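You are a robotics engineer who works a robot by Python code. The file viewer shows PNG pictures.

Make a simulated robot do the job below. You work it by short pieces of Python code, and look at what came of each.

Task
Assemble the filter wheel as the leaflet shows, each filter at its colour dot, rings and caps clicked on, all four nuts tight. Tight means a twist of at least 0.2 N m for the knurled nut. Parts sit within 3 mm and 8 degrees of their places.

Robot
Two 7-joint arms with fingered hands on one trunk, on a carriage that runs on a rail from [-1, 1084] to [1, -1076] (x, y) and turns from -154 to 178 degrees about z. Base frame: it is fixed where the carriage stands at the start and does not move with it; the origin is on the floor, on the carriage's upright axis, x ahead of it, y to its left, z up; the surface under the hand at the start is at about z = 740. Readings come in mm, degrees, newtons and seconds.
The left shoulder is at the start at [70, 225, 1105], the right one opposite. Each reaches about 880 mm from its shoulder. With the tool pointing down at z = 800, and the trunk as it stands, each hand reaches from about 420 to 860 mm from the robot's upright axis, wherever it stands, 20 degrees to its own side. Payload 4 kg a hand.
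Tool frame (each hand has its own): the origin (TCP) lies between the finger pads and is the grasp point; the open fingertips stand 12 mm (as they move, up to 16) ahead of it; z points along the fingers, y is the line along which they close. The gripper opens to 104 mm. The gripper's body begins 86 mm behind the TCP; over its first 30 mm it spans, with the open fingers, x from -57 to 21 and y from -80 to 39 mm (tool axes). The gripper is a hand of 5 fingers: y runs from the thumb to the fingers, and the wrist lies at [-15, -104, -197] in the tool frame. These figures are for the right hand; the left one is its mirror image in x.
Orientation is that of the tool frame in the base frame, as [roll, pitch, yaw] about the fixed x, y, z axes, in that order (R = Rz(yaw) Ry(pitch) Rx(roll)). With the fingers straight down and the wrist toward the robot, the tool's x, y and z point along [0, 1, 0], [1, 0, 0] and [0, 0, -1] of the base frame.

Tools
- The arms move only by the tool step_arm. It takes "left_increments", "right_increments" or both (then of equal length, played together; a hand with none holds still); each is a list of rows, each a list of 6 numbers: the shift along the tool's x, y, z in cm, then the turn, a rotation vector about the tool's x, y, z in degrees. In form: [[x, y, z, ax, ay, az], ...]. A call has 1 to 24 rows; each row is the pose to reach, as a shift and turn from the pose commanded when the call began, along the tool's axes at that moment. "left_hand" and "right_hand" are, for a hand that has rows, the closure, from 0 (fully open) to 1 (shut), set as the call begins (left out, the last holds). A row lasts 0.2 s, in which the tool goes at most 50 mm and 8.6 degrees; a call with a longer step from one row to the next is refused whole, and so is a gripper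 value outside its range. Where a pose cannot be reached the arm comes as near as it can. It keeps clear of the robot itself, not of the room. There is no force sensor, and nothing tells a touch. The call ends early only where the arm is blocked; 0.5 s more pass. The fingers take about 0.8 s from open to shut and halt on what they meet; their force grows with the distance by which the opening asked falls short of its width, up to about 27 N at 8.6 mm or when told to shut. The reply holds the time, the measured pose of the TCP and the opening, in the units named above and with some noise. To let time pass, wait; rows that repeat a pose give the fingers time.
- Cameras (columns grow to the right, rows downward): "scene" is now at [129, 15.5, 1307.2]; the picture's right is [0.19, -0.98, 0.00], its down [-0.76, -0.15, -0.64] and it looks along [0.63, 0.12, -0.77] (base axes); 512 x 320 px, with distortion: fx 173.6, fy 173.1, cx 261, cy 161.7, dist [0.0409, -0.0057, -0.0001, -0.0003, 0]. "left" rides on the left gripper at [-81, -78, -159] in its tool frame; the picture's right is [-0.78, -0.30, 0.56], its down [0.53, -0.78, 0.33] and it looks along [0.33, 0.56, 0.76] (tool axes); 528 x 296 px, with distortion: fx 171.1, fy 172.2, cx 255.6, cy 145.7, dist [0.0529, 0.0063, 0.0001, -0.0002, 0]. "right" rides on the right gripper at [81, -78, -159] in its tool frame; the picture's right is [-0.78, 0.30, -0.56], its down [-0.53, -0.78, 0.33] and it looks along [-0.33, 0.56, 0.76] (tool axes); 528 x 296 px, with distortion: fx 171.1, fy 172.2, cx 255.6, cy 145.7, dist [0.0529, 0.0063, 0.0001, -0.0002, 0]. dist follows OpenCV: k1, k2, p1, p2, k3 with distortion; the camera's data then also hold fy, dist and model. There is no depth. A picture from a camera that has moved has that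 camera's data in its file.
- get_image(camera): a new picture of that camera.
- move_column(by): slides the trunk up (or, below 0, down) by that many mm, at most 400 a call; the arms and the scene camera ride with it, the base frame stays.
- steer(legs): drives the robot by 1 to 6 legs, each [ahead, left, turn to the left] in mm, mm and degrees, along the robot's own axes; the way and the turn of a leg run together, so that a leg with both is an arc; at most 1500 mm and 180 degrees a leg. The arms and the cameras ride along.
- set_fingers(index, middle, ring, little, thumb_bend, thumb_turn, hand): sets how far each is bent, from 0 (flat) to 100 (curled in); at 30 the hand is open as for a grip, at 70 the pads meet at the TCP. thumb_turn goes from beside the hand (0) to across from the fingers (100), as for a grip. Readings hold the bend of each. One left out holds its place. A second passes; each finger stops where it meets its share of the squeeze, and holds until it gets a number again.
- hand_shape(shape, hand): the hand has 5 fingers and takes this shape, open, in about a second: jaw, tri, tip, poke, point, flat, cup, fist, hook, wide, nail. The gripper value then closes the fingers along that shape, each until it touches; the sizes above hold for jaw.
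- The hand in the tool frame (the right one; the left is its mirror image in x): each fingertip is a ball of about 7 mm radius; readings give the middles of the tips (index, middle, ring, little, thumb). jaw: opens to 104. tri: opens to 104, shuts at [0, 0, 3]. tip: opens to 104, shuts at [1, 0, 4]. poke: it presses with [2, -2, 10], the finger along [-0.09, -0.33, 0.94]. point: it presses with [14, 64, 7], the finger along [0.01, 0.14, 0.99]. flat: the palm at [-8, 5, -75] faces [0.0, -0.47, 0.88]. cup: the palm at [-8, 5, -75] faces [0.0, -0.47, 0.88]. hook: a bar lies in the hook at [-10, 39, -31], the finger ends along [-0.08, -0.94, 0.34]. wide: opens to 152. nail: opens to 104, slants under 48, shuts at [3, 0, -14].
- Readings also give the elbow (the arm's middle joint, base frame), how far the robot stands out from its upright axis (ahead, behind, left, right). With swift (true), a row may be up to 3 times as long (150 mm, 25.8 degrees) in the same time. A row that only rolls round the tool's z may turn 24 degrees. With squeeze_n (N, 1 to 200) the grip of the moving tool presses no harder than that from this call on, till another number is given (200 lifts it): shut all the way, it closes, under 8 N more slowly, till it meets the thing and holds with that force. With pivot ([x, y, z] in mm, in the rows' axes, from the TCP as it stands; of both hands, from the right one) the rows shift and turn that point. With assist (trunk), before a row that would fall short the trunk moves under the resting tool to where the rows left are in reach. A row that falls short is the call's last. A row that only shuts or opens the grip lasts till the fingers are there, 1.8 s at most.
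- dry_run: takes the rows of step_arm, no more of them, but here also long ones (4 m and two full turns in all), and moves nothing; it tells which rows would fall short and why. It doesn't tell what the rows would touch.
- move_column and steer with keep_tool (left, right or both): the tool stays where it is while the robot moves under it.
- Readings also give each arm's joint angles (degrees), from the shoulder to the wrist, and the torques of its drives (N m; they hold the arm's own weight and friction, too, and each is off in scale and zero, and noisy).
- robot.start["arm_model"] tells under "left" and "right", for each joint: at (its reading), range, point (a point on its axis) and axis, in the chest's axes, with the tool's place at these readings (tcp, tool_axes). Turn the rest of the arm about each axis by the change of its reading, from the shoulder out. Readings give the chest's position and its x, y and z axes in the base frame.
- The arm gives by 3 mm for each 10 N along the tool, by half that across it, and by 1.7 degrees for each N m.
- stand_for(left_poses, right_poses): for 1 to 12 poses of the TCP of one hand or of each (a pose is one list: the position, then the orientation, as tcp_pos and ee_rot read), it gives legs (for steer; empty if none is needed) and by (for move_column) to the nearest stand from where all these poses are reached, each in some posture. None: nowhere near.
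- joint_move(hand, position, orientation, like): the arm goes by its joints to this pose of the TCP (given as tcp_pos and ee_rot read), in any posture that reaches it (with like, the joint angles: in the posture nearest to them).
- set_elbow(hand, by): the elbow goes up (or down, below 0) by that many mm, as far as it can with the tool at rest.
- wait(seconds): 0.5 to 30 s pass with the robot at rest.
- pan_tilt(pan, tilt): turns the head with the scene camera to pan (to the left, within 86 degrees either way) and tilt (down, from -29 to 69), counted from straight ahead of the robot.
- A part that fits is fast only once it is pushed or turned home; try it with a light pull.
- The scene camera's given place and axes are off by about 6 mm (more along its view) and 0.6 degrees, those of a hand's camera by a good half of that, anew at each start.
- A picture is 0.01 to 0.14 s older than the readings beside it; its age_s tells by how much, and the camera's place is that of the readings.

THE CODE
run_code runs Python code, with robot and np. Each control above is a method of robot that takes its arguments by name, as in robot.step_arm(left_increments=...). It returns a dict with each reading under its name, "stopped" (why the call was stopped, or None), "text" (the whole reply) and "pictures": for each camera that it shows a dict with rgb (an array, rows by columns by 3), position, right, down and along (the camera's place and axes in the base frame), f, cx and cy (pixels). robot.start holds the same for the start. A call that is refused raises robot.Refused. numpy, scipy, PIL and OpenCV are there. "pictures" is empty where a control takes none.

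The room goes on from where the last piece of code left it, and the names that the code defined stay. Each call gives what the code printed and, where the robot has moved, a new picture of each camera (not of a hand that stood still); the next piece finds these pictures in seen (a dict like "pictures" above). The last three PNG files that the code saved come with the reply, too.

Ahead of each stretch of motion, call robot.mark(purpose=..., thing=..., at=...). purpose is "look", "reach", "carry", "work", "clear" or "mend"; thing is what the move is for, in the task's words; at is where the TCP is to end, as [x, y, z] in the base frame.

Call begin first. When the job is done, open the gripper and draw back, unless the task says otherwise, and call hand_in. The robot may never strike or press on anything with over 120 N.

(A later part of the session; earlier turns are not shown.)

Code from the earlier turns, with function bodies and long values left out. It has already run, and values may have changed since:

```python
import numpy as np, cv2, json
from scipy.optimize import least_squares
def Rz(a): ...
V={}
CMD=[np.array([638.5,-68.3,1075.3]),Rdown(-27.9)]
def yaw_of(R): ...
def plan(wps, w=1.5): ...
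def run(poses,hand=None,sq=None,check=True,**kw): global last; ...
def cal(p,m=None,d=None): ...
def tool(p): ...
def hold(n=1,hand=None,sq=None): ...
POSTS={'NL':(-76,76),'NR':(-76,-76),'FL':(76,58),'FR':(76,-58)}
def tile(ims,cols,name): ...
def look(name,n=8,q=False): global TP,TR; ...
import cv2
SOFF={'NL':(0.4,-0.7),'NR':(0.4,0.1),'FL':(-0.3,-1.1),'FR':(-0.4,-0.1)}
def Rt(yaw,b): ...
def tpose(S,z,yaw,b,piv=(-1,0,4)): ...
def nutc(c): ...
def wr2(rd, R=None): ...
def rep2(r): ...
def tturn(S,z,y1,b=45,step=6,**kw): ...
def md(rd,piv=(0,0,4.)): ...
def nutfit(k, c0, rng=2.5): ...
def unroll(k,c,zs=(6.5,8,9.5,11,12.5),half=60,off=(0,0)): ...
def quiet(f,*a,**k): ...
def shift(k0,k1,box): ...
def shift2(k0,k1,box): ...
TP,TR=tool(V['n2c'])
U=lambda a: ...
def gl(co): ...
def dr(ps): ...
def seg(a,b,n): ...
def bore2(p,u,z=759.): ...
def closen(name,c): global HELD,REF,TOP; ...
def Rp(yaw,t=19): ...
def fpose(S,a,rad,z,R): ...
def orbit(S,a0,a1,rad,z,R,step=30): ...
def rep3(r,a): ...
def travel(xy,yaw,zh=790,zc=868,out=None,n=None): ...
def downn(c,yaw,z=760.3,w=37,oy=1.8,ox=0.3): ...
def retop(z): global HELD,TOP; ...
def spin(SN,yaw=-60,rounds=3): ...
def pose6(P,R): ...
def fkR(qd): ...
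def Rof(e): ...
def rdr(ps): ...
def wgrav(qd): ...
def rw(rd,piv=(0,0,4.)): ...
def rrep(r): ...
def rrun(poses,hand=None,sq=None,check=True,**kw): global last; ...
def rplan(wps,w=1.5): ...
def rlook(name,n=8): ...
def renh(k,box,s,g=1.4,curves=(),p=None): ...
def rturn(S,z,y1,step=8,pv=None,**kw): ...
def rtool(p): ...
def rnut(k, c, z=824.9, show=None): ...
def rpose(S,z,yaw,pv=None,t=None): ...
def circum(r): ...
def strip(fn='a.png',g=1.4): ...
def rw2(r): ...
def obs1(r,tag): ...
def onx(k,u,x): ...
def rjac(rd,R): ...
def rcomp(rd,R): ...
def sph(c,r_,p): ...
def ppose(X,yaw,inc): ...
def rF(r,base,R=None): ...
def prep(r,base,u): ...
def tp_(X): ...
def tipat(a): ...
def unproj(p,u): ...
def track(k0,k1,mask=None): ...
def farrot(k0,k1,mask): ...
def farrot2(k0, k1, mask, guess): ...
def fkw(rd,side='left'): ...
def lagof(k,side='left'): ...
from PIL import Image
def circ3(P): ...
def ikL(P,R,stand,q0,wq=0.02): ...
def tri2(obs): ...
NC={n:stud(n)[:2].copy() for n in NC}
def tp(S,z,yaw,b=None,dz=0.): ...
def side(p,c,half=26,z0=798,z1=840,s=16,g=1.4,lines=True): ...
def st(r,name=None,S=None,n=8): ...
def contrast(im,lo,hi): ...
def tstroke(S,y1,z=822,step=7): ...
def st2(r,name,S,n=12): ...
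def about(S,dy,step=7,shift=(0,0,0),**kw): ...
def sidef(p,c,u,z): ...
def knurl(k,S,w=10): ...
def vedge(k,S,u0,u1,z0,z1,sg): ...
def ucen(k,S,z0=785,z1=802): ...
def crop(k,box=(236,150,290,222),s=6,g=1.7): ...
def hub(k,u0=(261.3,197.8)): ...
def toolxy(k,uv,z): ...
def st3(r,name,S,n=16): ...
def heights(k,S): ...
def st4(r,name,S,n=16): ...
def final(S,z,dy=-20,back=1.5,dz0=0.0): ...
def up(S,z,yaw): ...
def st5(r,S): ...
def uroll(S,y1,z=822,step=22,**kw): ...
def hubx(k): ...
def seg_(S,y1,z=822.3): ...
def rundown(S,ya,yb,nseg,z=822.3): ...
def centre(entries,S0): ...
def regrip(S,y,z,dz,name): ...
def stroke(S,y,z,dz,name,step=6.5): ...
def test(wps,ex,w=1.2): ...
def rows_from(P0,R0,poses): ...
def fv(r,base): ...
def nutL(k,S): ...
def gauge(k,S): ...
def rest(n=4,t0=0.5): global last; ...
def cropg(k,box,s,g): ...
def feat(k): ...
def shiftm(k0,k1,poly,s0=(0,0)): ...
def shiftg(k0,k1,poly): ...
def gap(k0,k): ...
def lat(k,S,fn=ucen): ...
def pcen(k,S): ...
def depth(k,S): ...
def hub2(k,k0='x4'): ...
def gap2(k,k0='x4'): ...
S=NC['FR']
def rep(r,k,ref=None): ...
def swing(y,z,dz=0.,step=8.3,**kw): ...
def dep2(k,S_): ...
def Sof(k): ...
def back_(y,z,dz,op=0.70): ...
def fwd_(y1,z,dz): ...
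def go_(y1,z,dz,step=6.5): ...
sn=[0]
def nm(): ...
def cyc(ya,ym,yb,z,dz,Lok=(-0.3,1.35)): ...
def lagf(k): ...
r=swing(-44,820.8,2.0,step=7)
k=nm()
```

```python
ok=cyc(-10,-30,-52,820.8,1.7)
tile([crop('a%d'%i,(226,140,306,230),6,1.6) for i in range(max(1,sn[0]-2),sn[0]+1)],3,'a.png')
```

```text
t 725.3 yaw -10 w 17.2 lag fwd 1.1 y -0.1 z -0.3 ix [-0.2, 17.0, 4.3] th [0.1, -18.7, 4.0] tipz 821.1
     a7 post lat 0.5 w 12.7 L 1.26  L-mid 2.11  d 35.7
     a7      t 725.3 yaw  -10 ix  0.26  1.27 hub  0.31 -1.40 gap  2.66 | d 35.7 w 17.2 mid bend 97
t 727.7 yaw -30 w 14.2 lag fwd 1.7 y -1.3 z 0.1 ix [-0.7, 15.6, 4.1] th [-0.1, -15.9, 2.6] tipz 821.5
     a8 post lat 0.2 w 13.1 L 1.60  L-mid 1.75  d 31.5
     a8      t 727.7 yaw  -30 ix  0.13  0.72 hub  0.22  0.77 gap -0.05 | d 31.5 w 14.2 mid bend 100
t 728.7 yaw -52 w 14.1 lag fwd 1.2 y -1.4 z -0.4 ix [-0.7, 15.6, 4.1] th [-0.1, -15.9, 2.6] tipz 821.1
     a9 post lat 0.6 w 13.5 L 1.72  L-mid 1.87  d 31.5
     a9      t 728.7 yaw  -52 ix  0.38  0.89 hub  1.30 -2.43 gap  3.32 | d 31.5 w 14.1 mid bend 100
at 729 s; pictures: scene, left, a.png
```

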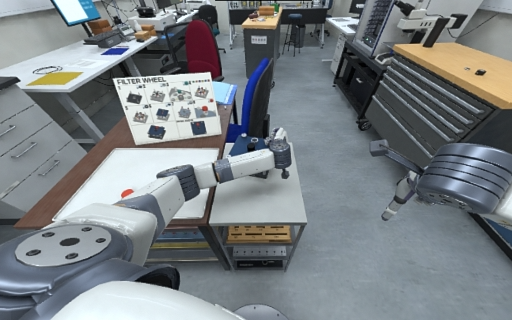

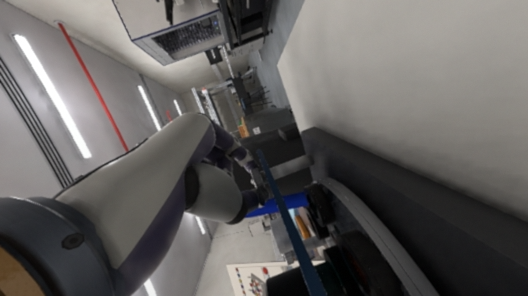

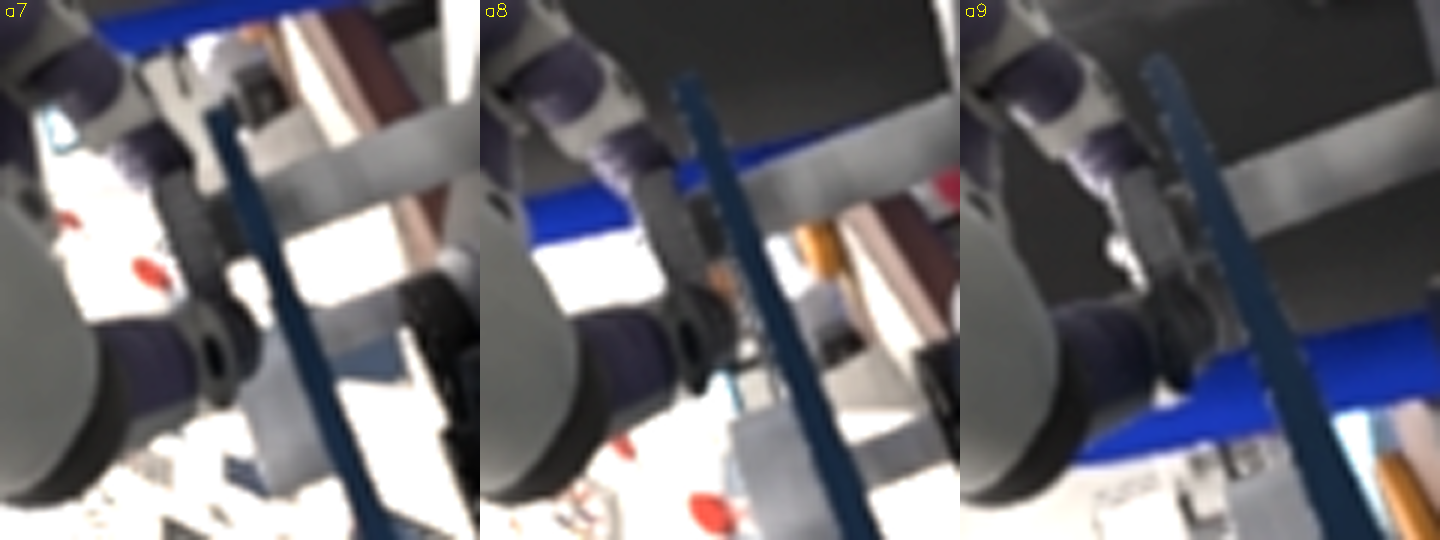

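```python
look('a9b',64,q=True)
def hts(k,S_):
    c,w=pcen(k,S_)
    top=vedge(k,S_,c-5,c+5,822.5,828,1);hb=vedge(k,S_,c-4,c+4,814,819,1);cb=vedge(k,S_,c-4.5,c+4.5,802.5,808,-1)
    print('%-4s yaw %.0f camz %.1f top %.2f hb %.2f cb %.2f | top-cb %.2f hb-cb %.2f'%(k,yaw_of(V[k]['cmd'][1]),cal(V[k])['position'][2],top[0],hb[0],cb[0],top[0]-cb[0],hb[0]-cb[0]))
for k in ('za5','zb3','zb8','a1','a4','a7','zb1','zb4','zb7','zb9','a2','a5','a8','zb5','zb5b','zc1','a3','a9','a9b'):hts(k,S)
tile([side(cal(V[k]),S,18,800,830,14,g) for k,g in (('zb3',1.8),('a7',1.8),('zb5b',2.4),('a9b',2.4))],2,'a.png')
```

```text
za5  yaw -10 camz 810.1 top 825.17 hb 816.17 cb 805.31 | top-cb 19.86 hb-cb 10.86
zb3  yaw -10 camz 810.8 top 824.67 hb 815.79 cb 804.69 | top-cb 19.98 hb-cb 11.10
zb8  yaw -10 camz 810.4 top 824.83 hb 816.01 cb 805.39 | top-cb 19.43 hb-cb 10.62
a1   yaw -10 camz 810.3 top 824.69 hb 815.77 cb 805.13 | top-cb 19.55 hb-cb 10.64
a4   yaw -10 camz 810.2 top 824.40 hb 815.47 cb 805.03 | top-cb 19.36 hb-cb 10.44
a7   yaw -10 camz 811.0 top 824.27 hb 815.62 cb 805.19 | top-cb 19.09 hb-cb 10.43
zb1  yaw -30 camz 810.0 top 825.49 hb 816.26 cb 805.54 | top-cb 19.95 hb-cb 10.72
zb4  yaw -28 camz 811.3 top 825.60 hb 816.76 cb 805.75 | top-cb 19.86 hb-cb 11.01
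zb7  yaw -30 camz 811.0 top 824.89 hb 815.97 cb 805.34 | top-cb 19.55 hb-cb 10.64
zb9  yaw -30 camz 811.0 top 824.77 hb 815.85 cb 805.00 | top-cb 19.77 hb-cb 10.85
a2   yaw -30 camz 810.1 top 824.09 hb 815.09 cb 804.37 | top-cb 19.72 hb-cb 10.72
a5   yaw -30 camz 811.1 top 824.40 hb 815.53 cb 804.90 | top-cb 19.50 hb-cb 10.63
a8   yaw -30 camz 811.8 top 824.82 hb 816.01 cb 805.45 | top-cb 19.37 hb-cb 10.56
zb5  yaw -52 camz 810.5 top 824.76 hb 815.91 cb 803.83 | top-cb 20.93 hb-cb 12.08
zb5b yaw -52 camz 810.5 top 824.76 hb 815.90 cb 803.83 | top-cb 20.94 hb-cb 12.08
zc1  yaw -52 camz 811.0 top 825.06 hb 816.39 cb 804.56 | top-cb 20.50 hb-cb 11.83
a3   yaw -52 camz 810.6 top 824.38 hb 815.72 cb 804.01 | top-cb 20.37 hb-cb 11.71
a9   yaw -52 camz 810.9 top 824.08 hb 815.24 cb 803.89 | top-cb 20.20 hb-cb 11.35
a9b  yaw -52 camz 810.9 top 824.08 hb 815.22 cb 803.89 | top-cb 20.19 hb-cb 11.33
at 729 s; pictures: a.png
```

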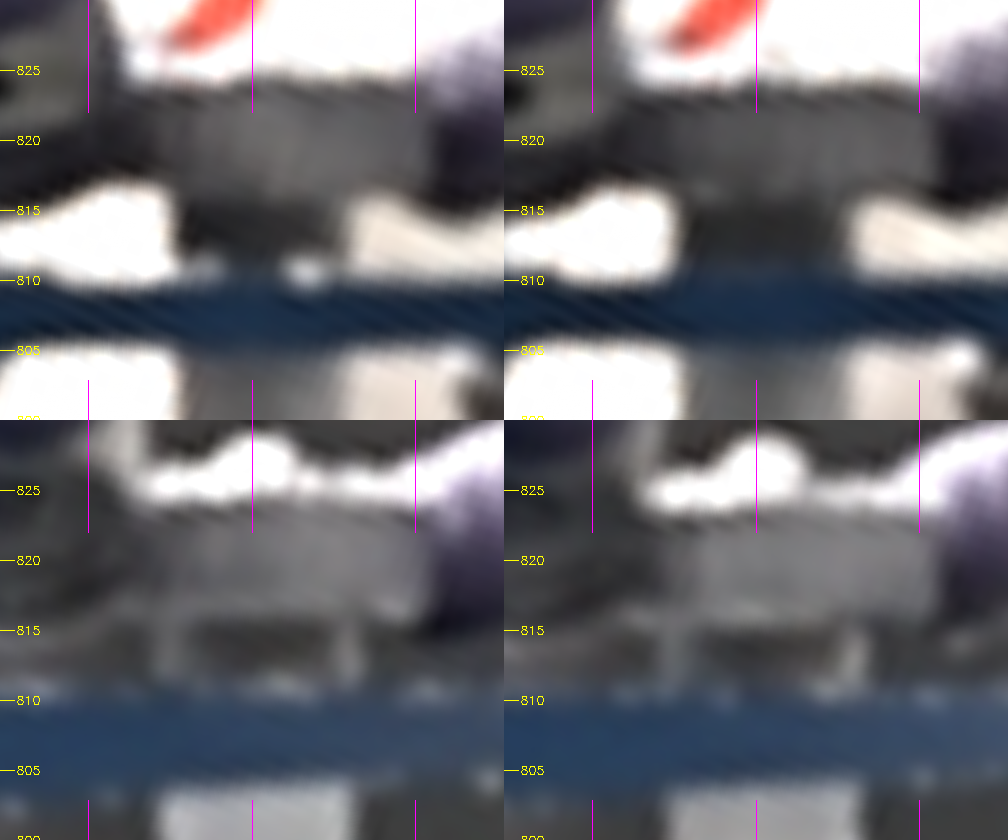

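```python
ok=cyc(-10,-30,-52,820.5,2.0)
tile([crop('a%d'%i,(226,140,306,230),6,1.6) for i in range(max(1,sn[0]-2),sn[0]+1)],3,'a.png')
```

```text
t 732.1 yaw -10 w 21.5 lag fwd 0.8 y 0.6 z 0.2 ix [-0.8, 14.8, 4.2] th [-0.1, -18.6, 2.5] tipz 821.4
     a10 post lat 0.4 w 12.9 L -0.18  L-mid 1.72  d 33.4
     a10     t 732.1 yaw  -10 ix  0.13  0.35 hub  0.61 -2.99 gap  3.33 | d 33.4 w 21.5 mid bend 96
t 733.6 yaw -30 w 17.3 lag fwd 0.7 y 0.2 z 0.2 ix [0.5, 14.8, 3.3] th [-0.1, -16.2, 2.3] tipz 822.2
     a11 post lat 1.4 w 13.2 L 0.88  L-mid 1.58  d 31.0
     a11     t 733.6 yaw  -30 ix  0.38  0.31 hub  0.43 -0.37 gap  0.68 | d 31.0 w 17.3 mid bend 100
t 734.7 yaw -52 w 17.1 lag fwd 0.5 y -0.1 z -0.4 ix [-0.3, 16.4, 4.1] th [-1.3, -16.8, 1.8] tipz 820.6
     a12 post lat 1.2 w 13.5 L 1.49  L-mid 1.69  d 33.2
     a12     t 734.7 yaw  -52 ix  0.22  0.42 hub  0.28 -0.16 gap  0.59 | d 33.2 w 17.1 mid bend 100
at 735 s; pictures: scene, a.png
```

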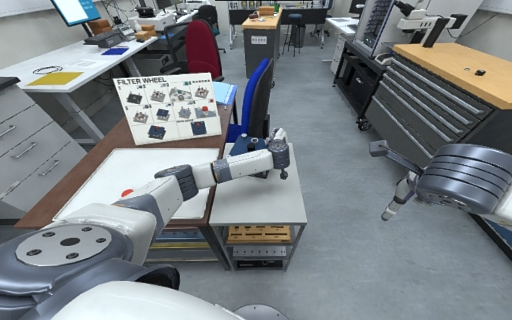

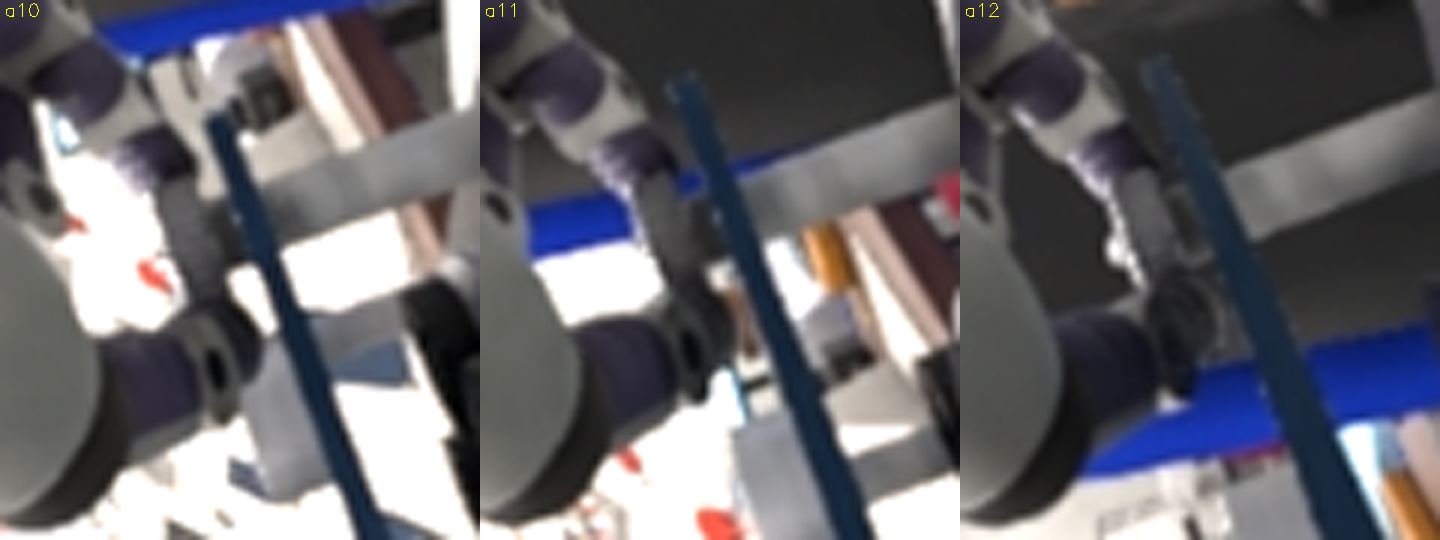

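```python
ok=cyc(-10,-30,-52,820.3,2.0)
tile([crop('a%d'%i,(226,140,306,230),6,1.6) for i in range(max(1,sn[0]-2),sn[0]+1)],3,'a.png')
```

```text
t 738.4 yaw -10 w 19.9 lag fwd 1.5 y 0.7 z -0.7 ix [-0.2, 16.5, 4.6] th [0.0, -18.4, 3.1] tipz 820.4
     a13 post lat 0.7 w 12.7 L 0.51  L-mid 1.46  d 34.9
     a13     t 738.4 yaw  -10 ix -0.03  0.54 hub  0.50 -2.45 gap  2.99 | d 34.9 w 19.9 mid bend 97
t 739.8 yaw -30 w 16.5 lag fwd 1.1 y -1.0 z 0.3 ix [-0.8, 16.0, 4.5] th [-2.7, -15.7, 2.1] tipz 820.1
     a14 post lat 1.1 w 13.1 L 2.21  L-mid 2.06  d 31.7
     a14     t 739.8 yaw  -30 ix -0.14  0.51 hub -0.21  0.75 gap -0.23 | d 31.7 w 16.5 mid bend 100
load
at 740 s; pictures: scene, left, a.png
```

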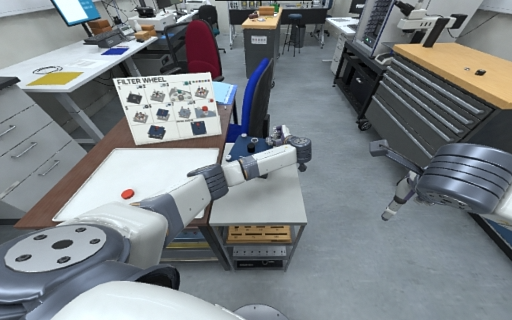

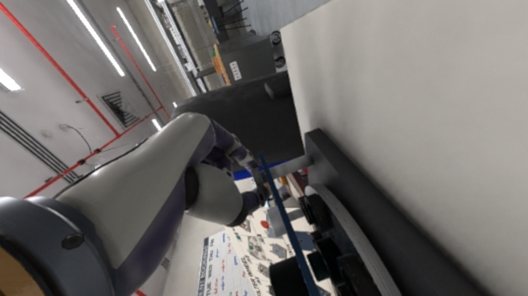

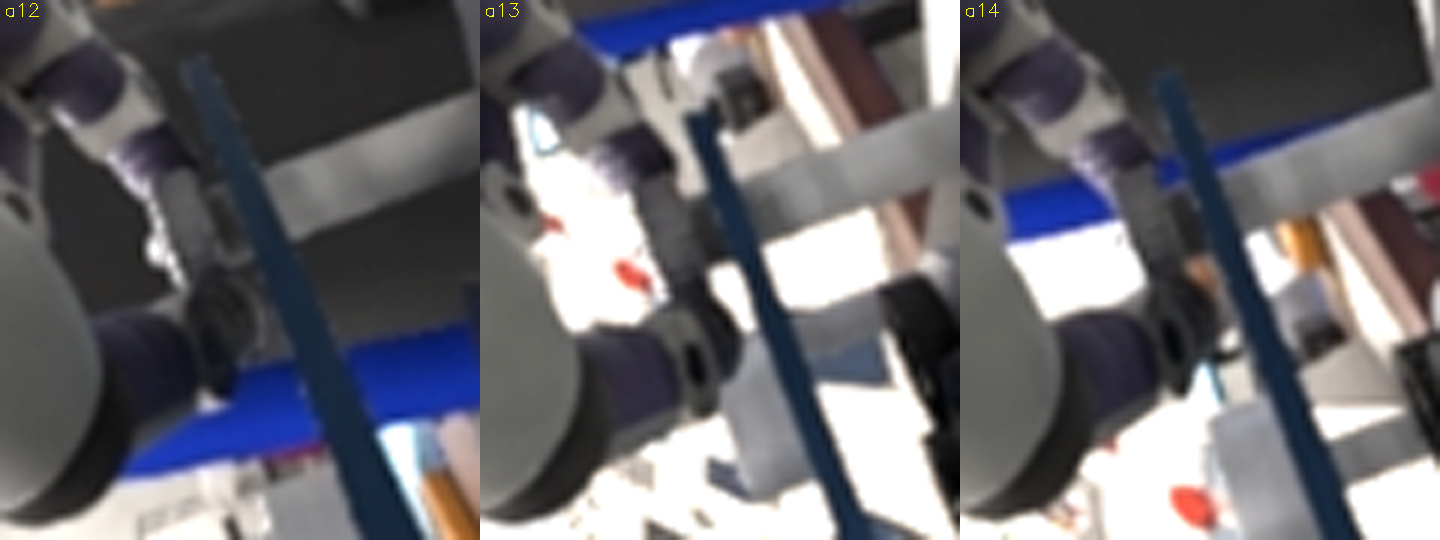

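```python
r=swing(-42,820.6,2.0,step=6);k=nm();rep(r,k)
tile([crop('a%d'%i,(226,140,306,230),6,1.6) for i in range(max(1,sn[0]-1),sn[0]+1)],3,'a.png')
```

```text
t 740.7 yaw -42 w 16.7 lag fwd -1.7 y -0.1 z 0.5 ix [-1.2, 14.1, 4.0] th [-0.6, -16.7, 3.7] tipz 821.2
     a15 post lat 0.6 w 13.4 L -0.59  L-mid 0.71  d 30.8
     a15     t 740.7 yaw  -42 ix -0.02  0.04 hub -0.03  0.46 gap -0.42 | d 30.8 w 16.7 mid bend 100
at 741 s; pictures: scene, left, a.png
```

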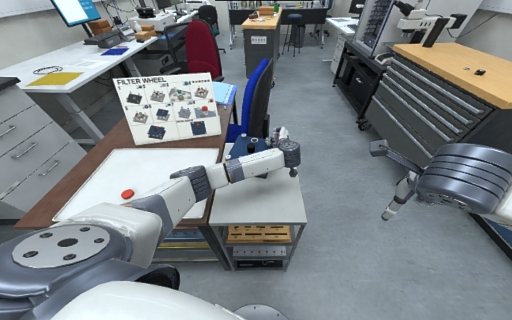

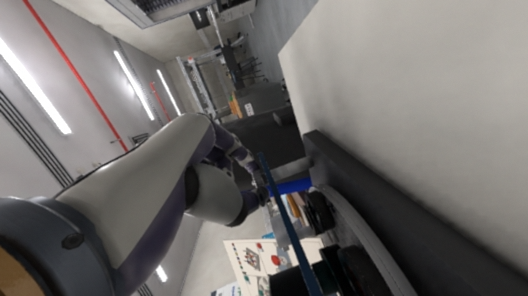

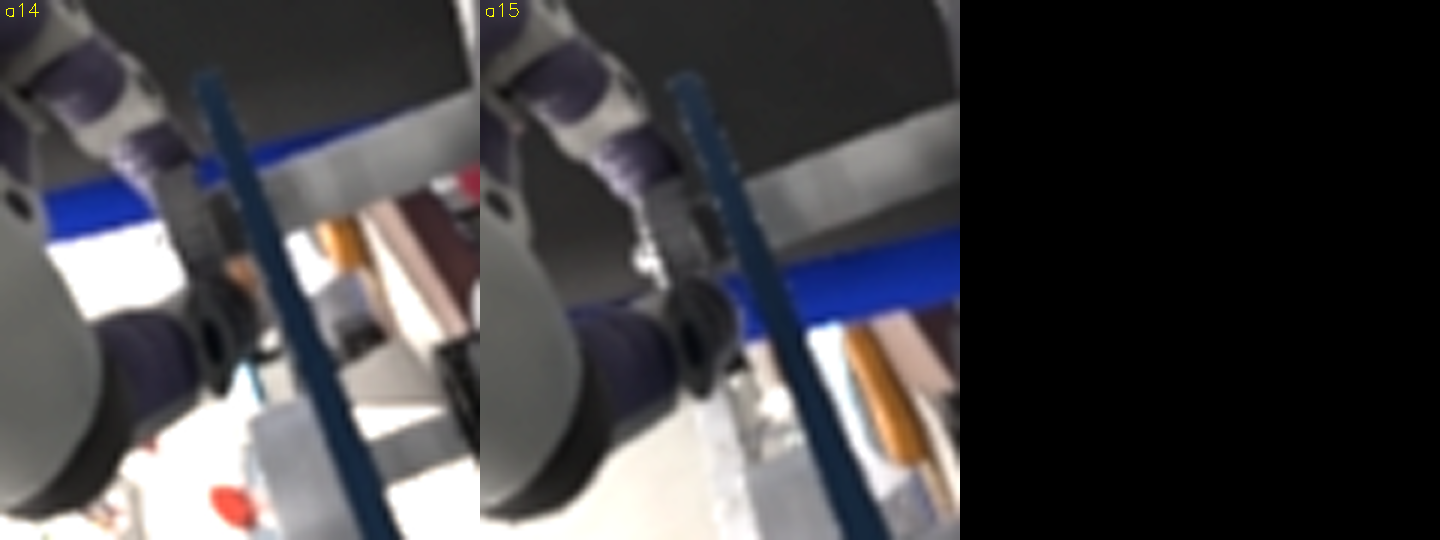

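```python
r=back_(-12,820.4,2.0);r=quiet(hold,1,0.9,9);k0=nm();rep(r,k0);q=dep2(k0,S)
if -0.3<q[2]<1.35:
    r=go_(-32,820.5,2.0);k1=nm();rep(r,k1)
for k in ('a10','a13',k0,'a11','a14',k1):hts(k,S)
tile([crop('a%d'%i,(226,140,306,230),6,1.6) for i in (14,sn[0]-1,sn[0])],3,'a.png')
```

```text
t 744.2 yaw -12 w 19.5 lag fwd -0.7 y 0.2 z -0.5 ix [0.4, 15.8, 3.9] th [-0.3, -19.5, 2.6] tipz 821.1
     a16 post lat 0.6 w 12.9 L -0.25  L-mid 1.60  d 35.3
     a16     t 744.2 yaw  -12 ix -0.09  0.71 hub  0.30 -2.62 gap  3.32 | d 35.3 w 19.5 mid bend 96
t 745.8 yaw -32 w 14.9 lag fwd -8.3 y 0.9 z 0.5 ix [-1.2, 9.6, 2.9] th [-2.9, -11.8, 0.8] tipz 820.9
     a17 post lat -0.3 w 13.2 L -4.32  L-mid -3.22  d 21.4
     a17     t 745.8 yaw  -32 ix  0.41 -2.94 hub -0.92  3.89 gap -6.82 | d 21.4 w 14.9 mid bend 100
a10  yaw -10 camz 810.4 top 825.37 hb 816.45 cb 806.26 | top-cb 19.11 hb-cb 10.19
a13  yaw -10 camz 810.1 top 824.01 hb 815.36 cb 804.91 | top-cb 19.10 hb-cb 10.45
a16  yaw -12 camz 810.5 top 824.44 hb 815.44 cb 805.22 | top-cb 19.22 hb-cb 10.22
a11  yaw -30 camz 810.6 top 824.99 hb 816.41 cb 805.83 | top-cb 19.15 hb-cb 10.57
a14  yaw -30 camz 811.2 top 824.50 hb 815.66 cb 805.21 | top-cb 19.29 hb-cb 10.45
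a17  yaw -32 camz 812.2 top 823.47 hb 818.62 cb 804.56 | top-cb 18.90 hb-cb 14.06
at 746 s; pictures: scene, left, a.png
```

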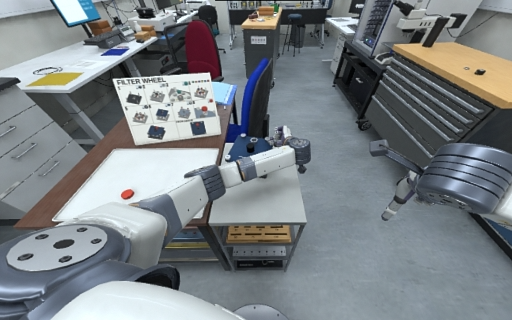

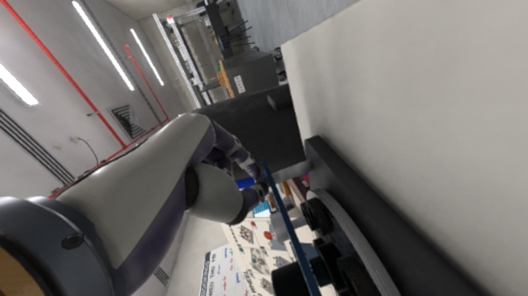

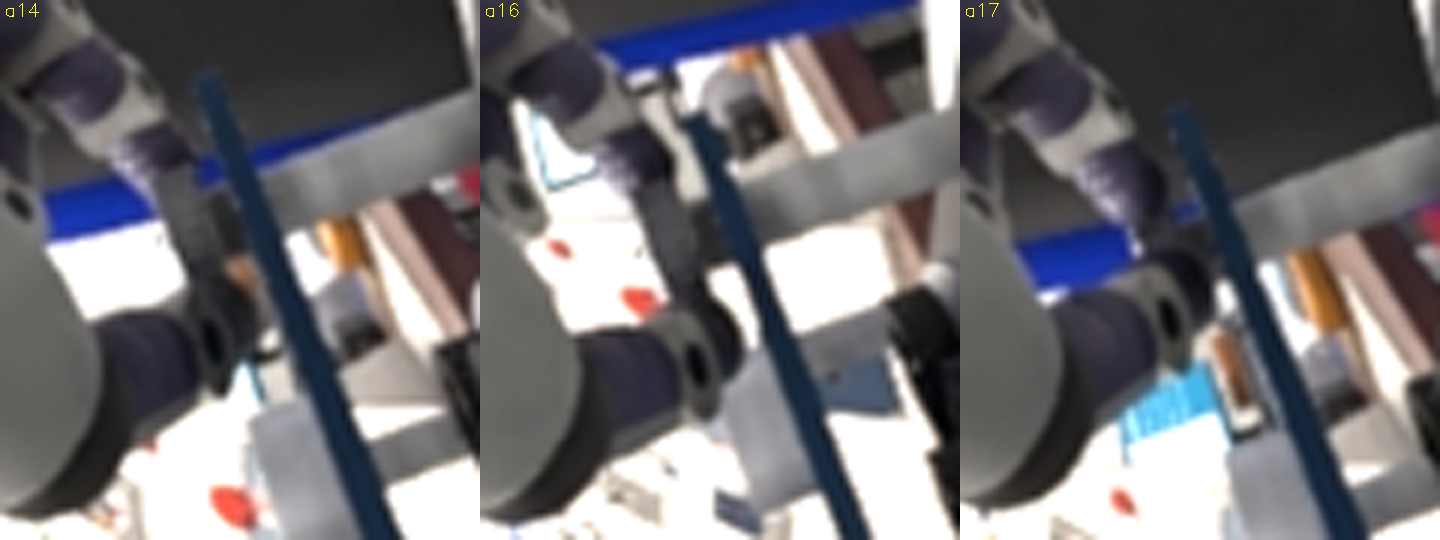

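```python
robot.mark(purpose='clear',thing='far-right knurled nut',at=[float(v) for v in CMD[0]])
r=quiet(run,[tp(S,821.0,-32,dz=5.0)],0.68,200,check=False);rep(r,'a18')
tile([crop('a%d'%i,(226,140,306,230),6,1.6) for i in (17,18)],3,'a.png');sn[0]=18
```

```text
t 747.3 yaw -32 w 32.1 lag fwd -0.9 y -0.2 z -1.4 ix [0.4, 24.2, 2.6] th [-0.2, -25.1, 3.2] tipz 822.2
     a18 post lat 0.7 w 13.0 L -0.65  L-mid -0.20  d 49.3
at 747 s; pictures: scene, left, a.png
```

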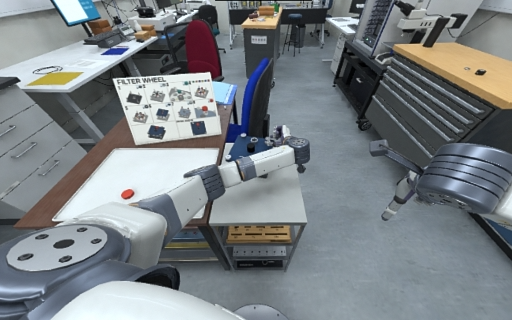

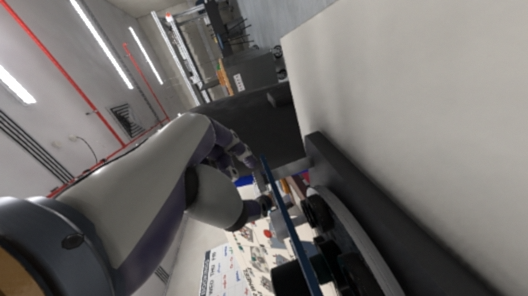

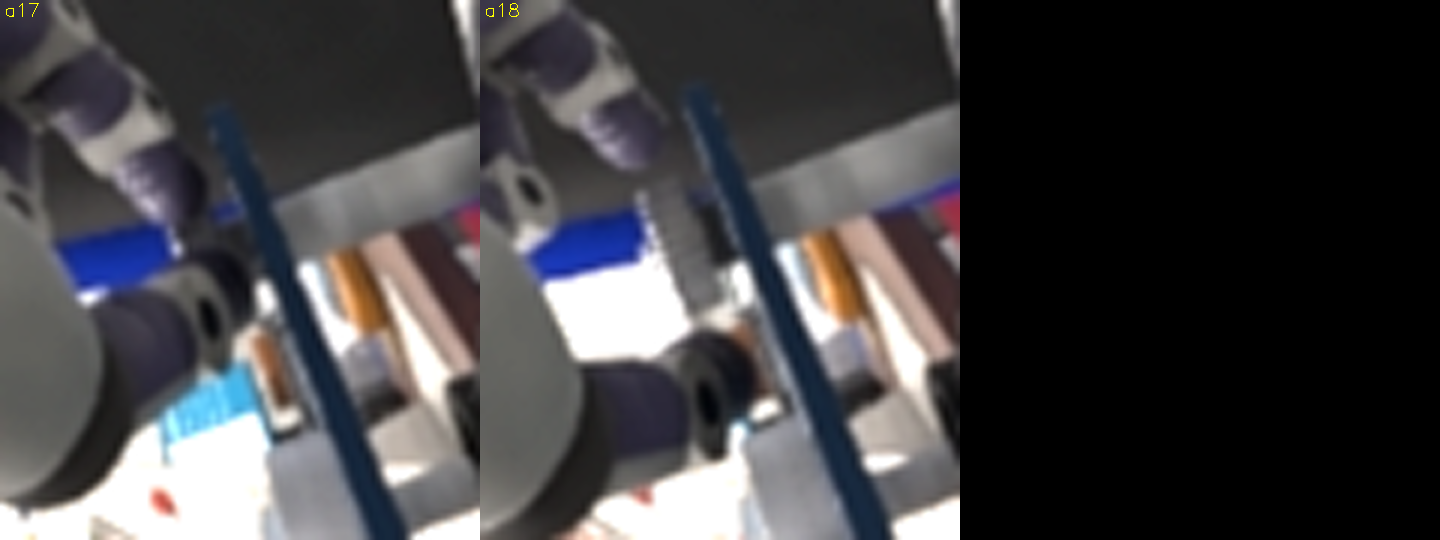

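```python
look('a18',32,q=True)
KN=np.array([692.,-94.])
tile([side(cal(V[k]),KN,40,770,850,6,1.5) for k in ('a16','a18','a15','a12')],2,'a.png')
im=cv2.resize(np.clip(V['a18']['rgb'].astype(float)*1.5,0,255).astype(np.uint8)[120:296,200:420],None,fx=5,fy=5,interpolation=cv2.INTER_CUBIC);Image.fromarray(im).save('b.png')
for k in ('a16','a18','a15','a12'):print(k,cal(V[k])['position'])
```

```text
a16 [ 646.78 -326.35  810.49]
a18 [ 597.99 -281.28  811.94]
a15 [ 581.62 -250.7   811.54]
a12 [ 571.82 -218.68  810.96]
at 747 s; pictures: a.png, b.png
```

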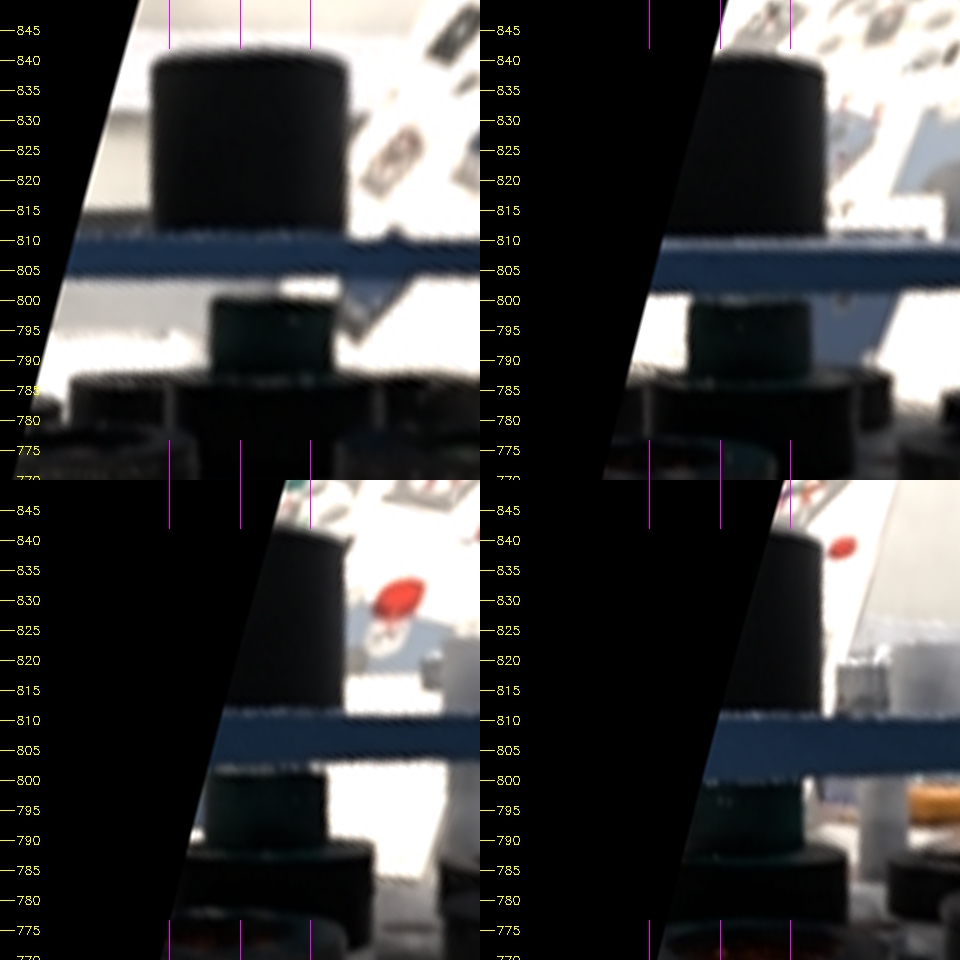

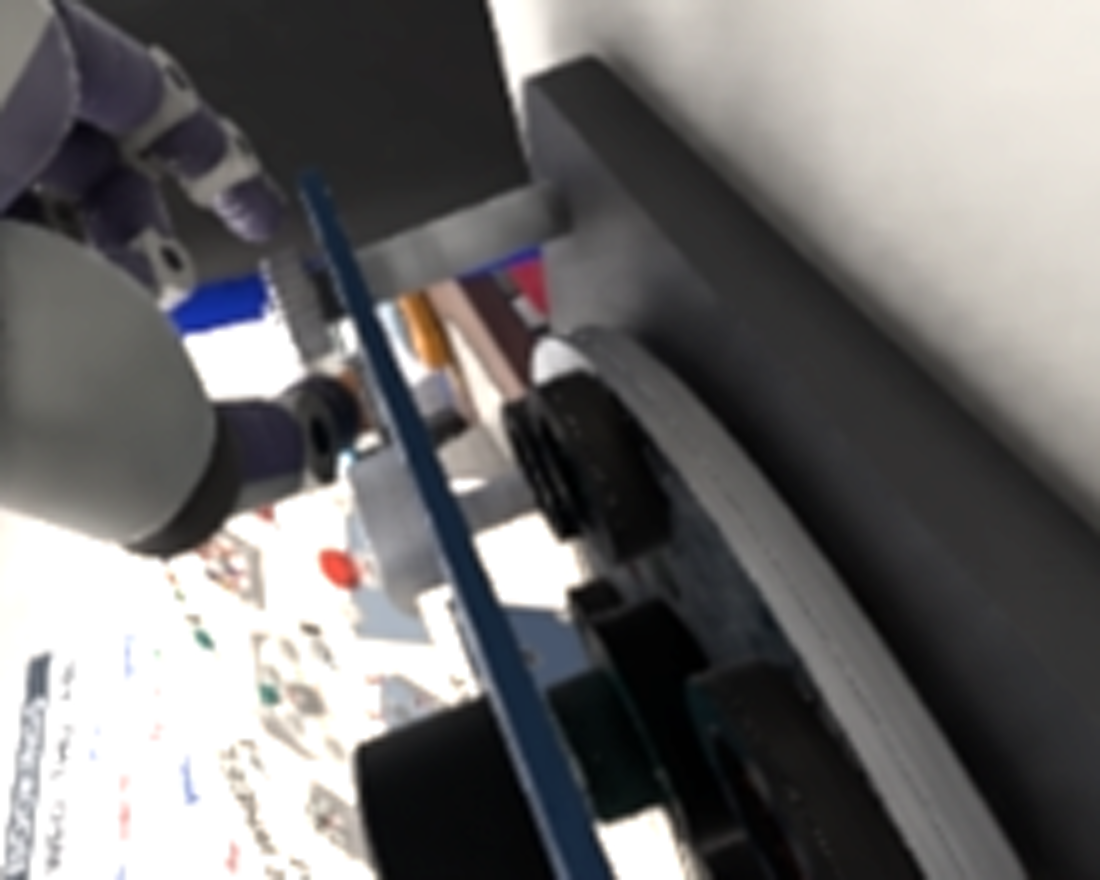

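```python
NC['FR']=np.array([756.,-169.3]);NC['NR']=np.array([605.7,-149.6]);NC['FL']=np.array([785.7,-58.6]);NC['NL']=np.array([643.2,-2.4])
S0=S.copy();S=NC['NR'].copy();BT=68
P1,R1=tp(S,846,-52);P0,R0=CMD[0].copy(),CMD[1].copy()
robot.mark(purpose='reach',thing='near-right knurled nut',at=[float(v) for v in tp(S,821.3,-52)[0]])
ps=plan([(P0+[0,0,26],R0,14),(P1+[0,0,3],R1,42),(P1+[0,0,-8],R1,14)])
r=quiet(run,ps,0.64,200);k=nm();look(k,16,q=True);print(r['left_tcp_pos'],CMD[0],TP)
print(pcen(k,S))
tile([side(cal(V[k]),S,30,780,850,8,1.5),crop(k,(206,130,306,230),6,1.4)],2,'a.png')
```

```text
[603.8, -150.5, 839.5] [ 603.13 -151.61  839.53] [ 604.54 -149.86  839.42]
(np.float64(-1.824999999999827), np.float64(13.450000000000191))
at 750 s; pictures: scene, left, a.png
```

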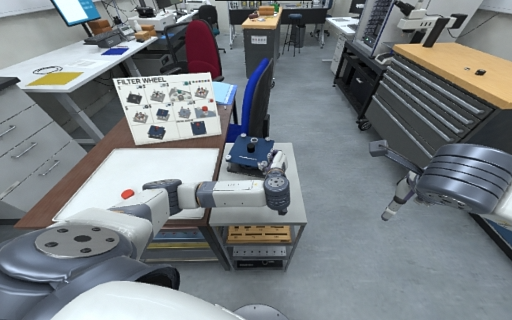

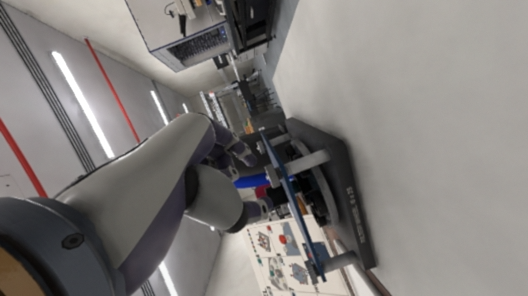

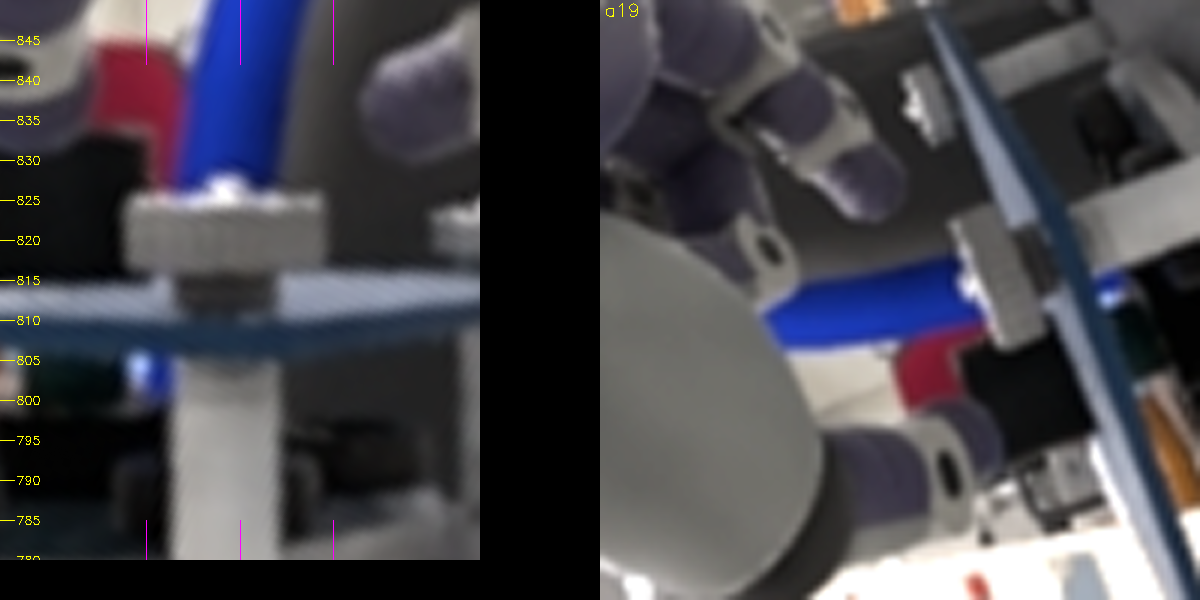

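```python
look('a19',48,q=True);p=cal(V['a19'])
tile([side(p,NC[n],24,770,835,8,1.5) for n in ('NL','NR','FR')]+[side(p,np.array([693.8,-93.3]),24,780,845,8,2.2)],4,'a.png')
for n in ('NL','NR','FR'):print(n,pcen('a19',NC[n]))
print(SOFF,p['position'],TP-CMD[0])
p1=cal(V['t1']);print(p1['position'],[pcen('t1',np.array(v)) for v in ((642.5,-5),(601.7,-151.2),(752.8,-175.8))],tool(V['t1'])[0]-V['t1']['cmd'][0])
```

```text
NL (np.float64(-1.7249999999998256), np.float64(12.65000000000018))
NR (np.float64(-1.824999999999827), np.float64(13.450000000000191))
FR (np.float64(-2.674999999999839), np.float64(13.650000000000194))
{'NL': (0.4, -0.7), 'NR': (0.4, 0.1), 'FL': (-0.3, -1.1), 'FR': (-0.4, -0.1)} [ 423.7  -198.14  821.58] [ 1.41  1.75 -0.11]
[ 414.79 -190.67  826.84] [(np.float64(2.125000000000229), np.float64(13.150000000000187)), (np.float64(0.9750000000002128), np.float64(13.550000000000193)), (np.float64(0.9250000000002121), np.float64(13.850000000000197))] [0.2  0.78 1.32]
at 750 s; pictures: a.png
```

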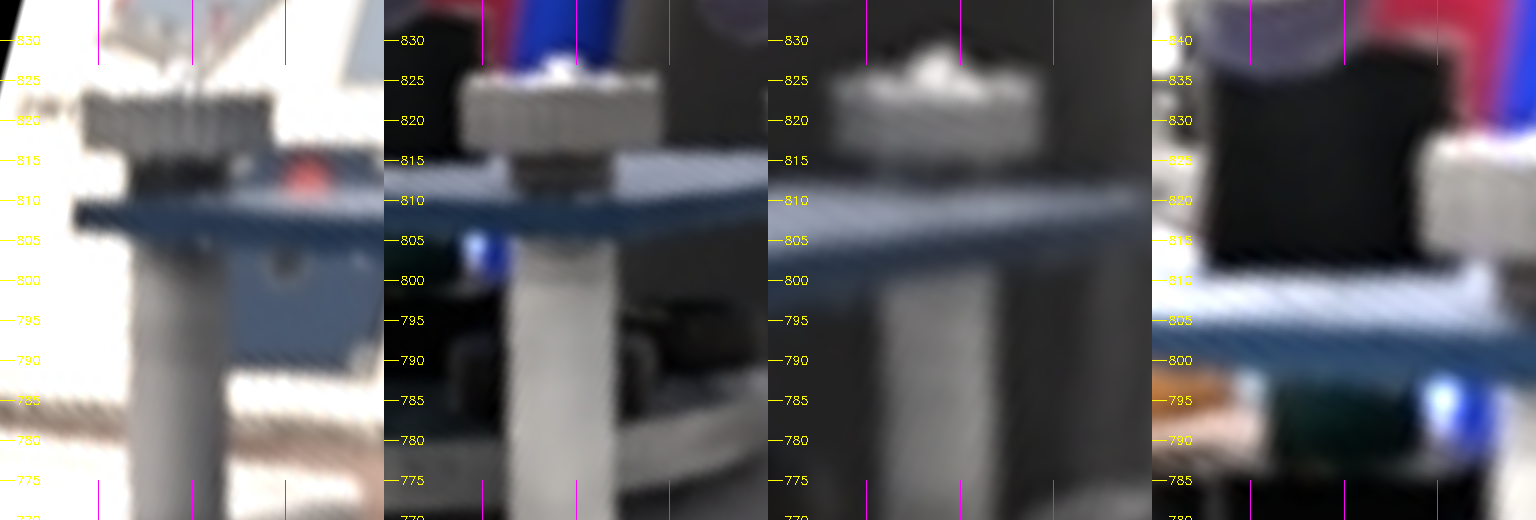

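```python
def resect(k,guess):
    p=cal(V[k]);o=p['position'][:2];obs={}
    for n,g in guess.items():
        g=np.array(g,float);c,w=pcen(k,g);d=(g-o)/np.linalg.norm(g-o);X=g+c*np.array([d[1],-d[0]]);obs[n]=(X-o)/np.linalg.norm(X-o)
    def pos(x,n):return x[:2]+Rz(x[2])[:2,:2]@(np.array(POSTS[n])+SOFF[n])
    f=lambda x:np.array([np.cross(np.r_[obs[n],0],np.r_[pos(x,n)-o,0])[2] for n in obs])
    s=least_squares(f,[697,-94,-15]);J=s.jac;print(k,'pose',s.x.round(1),'sd for 0.3mm',(0.3*np.sqrt(np.diag(np.linalg.inv(J.T@J)))).round(1),{n:pos(s.x,n).round(1) for n in POSTS},'cam-cmd',(tool(V[k])[0]-V[k]['cmd'][0]).round(1))
resect('t1',{'NL':(642.5,-5),'NR':(601.7,-151.2),'FR':(752.8,-175.8)})
resect('a19',{n:NC[n] for n in ('NL','NR','FR')})
```

```text
t1 pose [ 695.5 -100.1  -16. ] sd for 0.3mm [0.6 0.3 0.1] {'NL': array([643.6,  -6.8]), 'NR': array([ 601.9, -152.2]), 'FL': array([784. , -66.2]), 'FR': array([ 752.2, -176.8])} cam-cmd [0.2 0.8 1.3]
a19 pose [697.8 -92.  -13.9] sd for 0.3mm [0.6 0.3 0.1] {'NL': array([642.4,  -0.8]), 'NR': array([ 606.2, -147.6]), 'FL': array([784.9, -54.9]), 'FR': array([ 757.3, -166.5])} cam-cmd [ 1.4  1.8 -0.1]
at 750 s; pictures: none, as the robot has not moved
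```

```python
NC['NR']=np.array([605.3,-147.7]);NC['FL']=np.array([784.8,-56.3]);NC['NL']=np.array([642.2,-1.5]);S=NC['NR'].copy()
r=quiet(run,[tp(S,832,-52,dz=0.3),tp(S,824.5,-52,dz=0.3),tp(S,821.3,-52,dz=0.3)],0.68,200);k=nm();rep(r,k);print(np.round(dep2(k,S),2))
robot.mark(purpose='work',thing='near-right knurled nut',at=[float(v) for v in tp(S,821.3,-143,dz=0.3)[0]])
r=quiet(hold,1,0.9,9);k=nm();rep(r,k);print(np.round(dep2(k,S),2))
tile([crop(k_,(226,140,306,230),6,1.6) for k_ in ('t11','a%d'%(sn[0]-1),k)],3,'a.png')
```

```text
t 751.0 yaw -52 w 31.3 lag fwd 1.1 y -0.2 z 0.3 ix [0.2, 22.8, 4.1] th [0.4, -24.8, 2.5] tipz 822.3
     a20 post lat 1.8 w 13.6 L 1.68  L-mid 2.68  d 47.6
[ 1.83 13.55  1.68  7.18  3.5  -3.67]
t 752.4 yaw -52 w 17.1 lag fwd 1.3 y 0.3 z 0.4 ix [-1.6, 15.7, 4.8] th [-0.4, -17.8, 3.2] tipz 820.9
     a21 post lat 1.7 w 13.6 L 1.01  L-mid 2.06  d 33.5
     a21     t 752.4 yaw  -52 ix -1.16 -0.54 hub  0.32 -1.97 gap  1.44 | d 33.5 w 17.1 mid bend 97
[ 1.68 13.55  1.01 -0.54 -1.97  2.27]
at 752 s; pictures: scene, left, a.png
```

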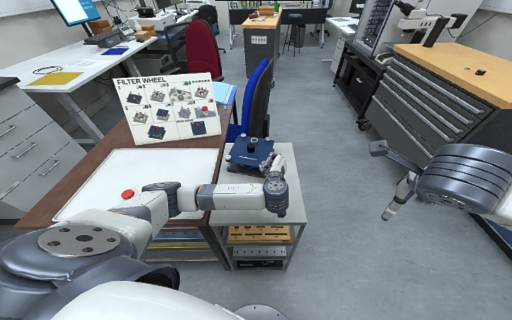

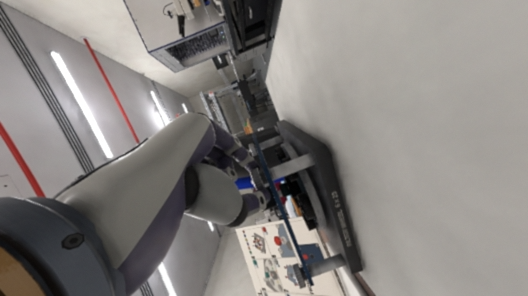

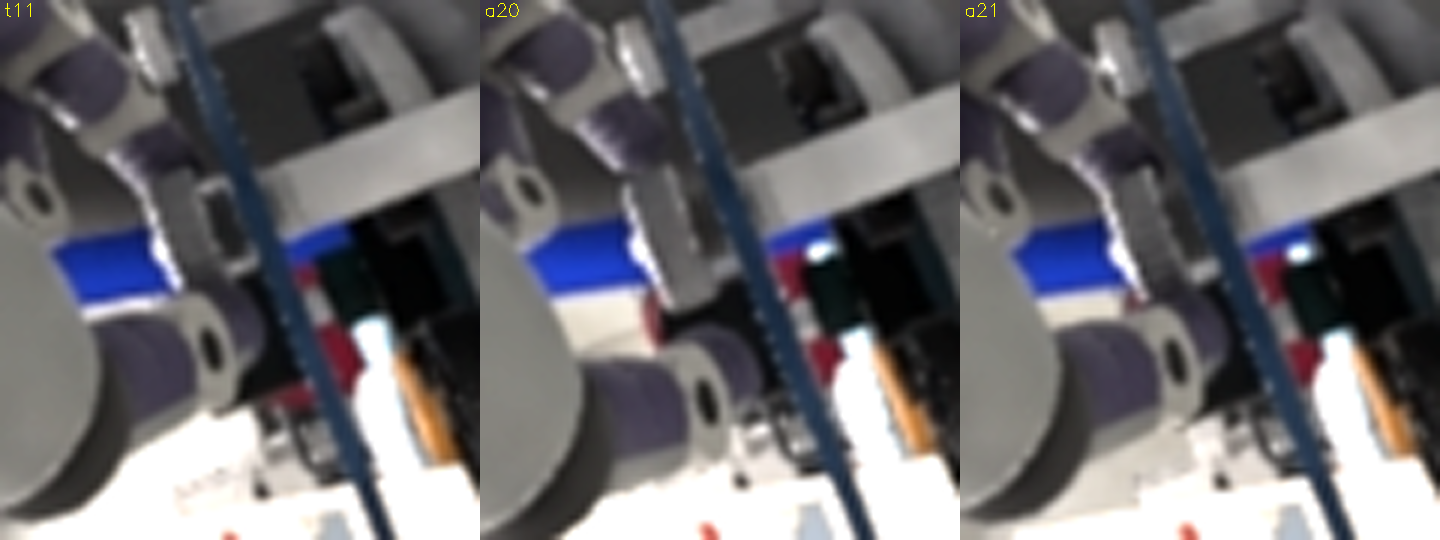

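```python
S=np.array([605.2,-149.4])
r=swing(-97,821.0,0.3,step=7.6);k=nm();rep(r,k);print(np.round(dep2(k,S),2))
ft=np.array(r['left_fingertips'])
if ft[4,0]>-2.2 and abs(lagf(k))<3:
    r=swing(-140,821.0,0.3,step=7.6);k=nm();rep(r,k);print(np.round(dep2(k,S),2))
tile([crop('a%d'%i,(226,140,306,230),6,1.6) for i in range(max(1,sn[0]-2),sn[0]+1)],3,'a.png')
```

```text
t 754.1 yaw -97 w 16.3 lag fwd 0.5 y 0.2 z 0.5 ix [-0.8, 14.9, 5.1] th [-0.4, -17.8, 3.2] tipz 821.0
     a22 post lat -0.0 w 13.0 L 0.15  L-mid 1.60  d 32.7
     a22     t 754.1 yaw  -97 ix -0.23 -1.09 hub  0.35 -2.16 gap  1.07 | d 32.7 w 16.3 mid bend 100
[-0.05 13.    0.15 -1.09 -2.16  1.77]
t 755.7 yaw -140 w 17.5 lag fwd -0.1 y -1.1 z -0.1 ix [-0.8, 15.5, 4.3] th [-0.3, -18.0, 3.3] tipz 820.6
     a23 post lat 1.0 w 13.2 L 0.56  L-mid 1.81  d 33.5
     a23     t 755.7 yaw -140 ix -0.10 -0.41 hub -0.21 -1.99 gap  1.58 | d 33.5 w 17.5 mid bend 100
[ 1.03 13.15  0.56 -0.41 -1.99  1.76]
at 756 s; pictures: scene, left, a.png
```

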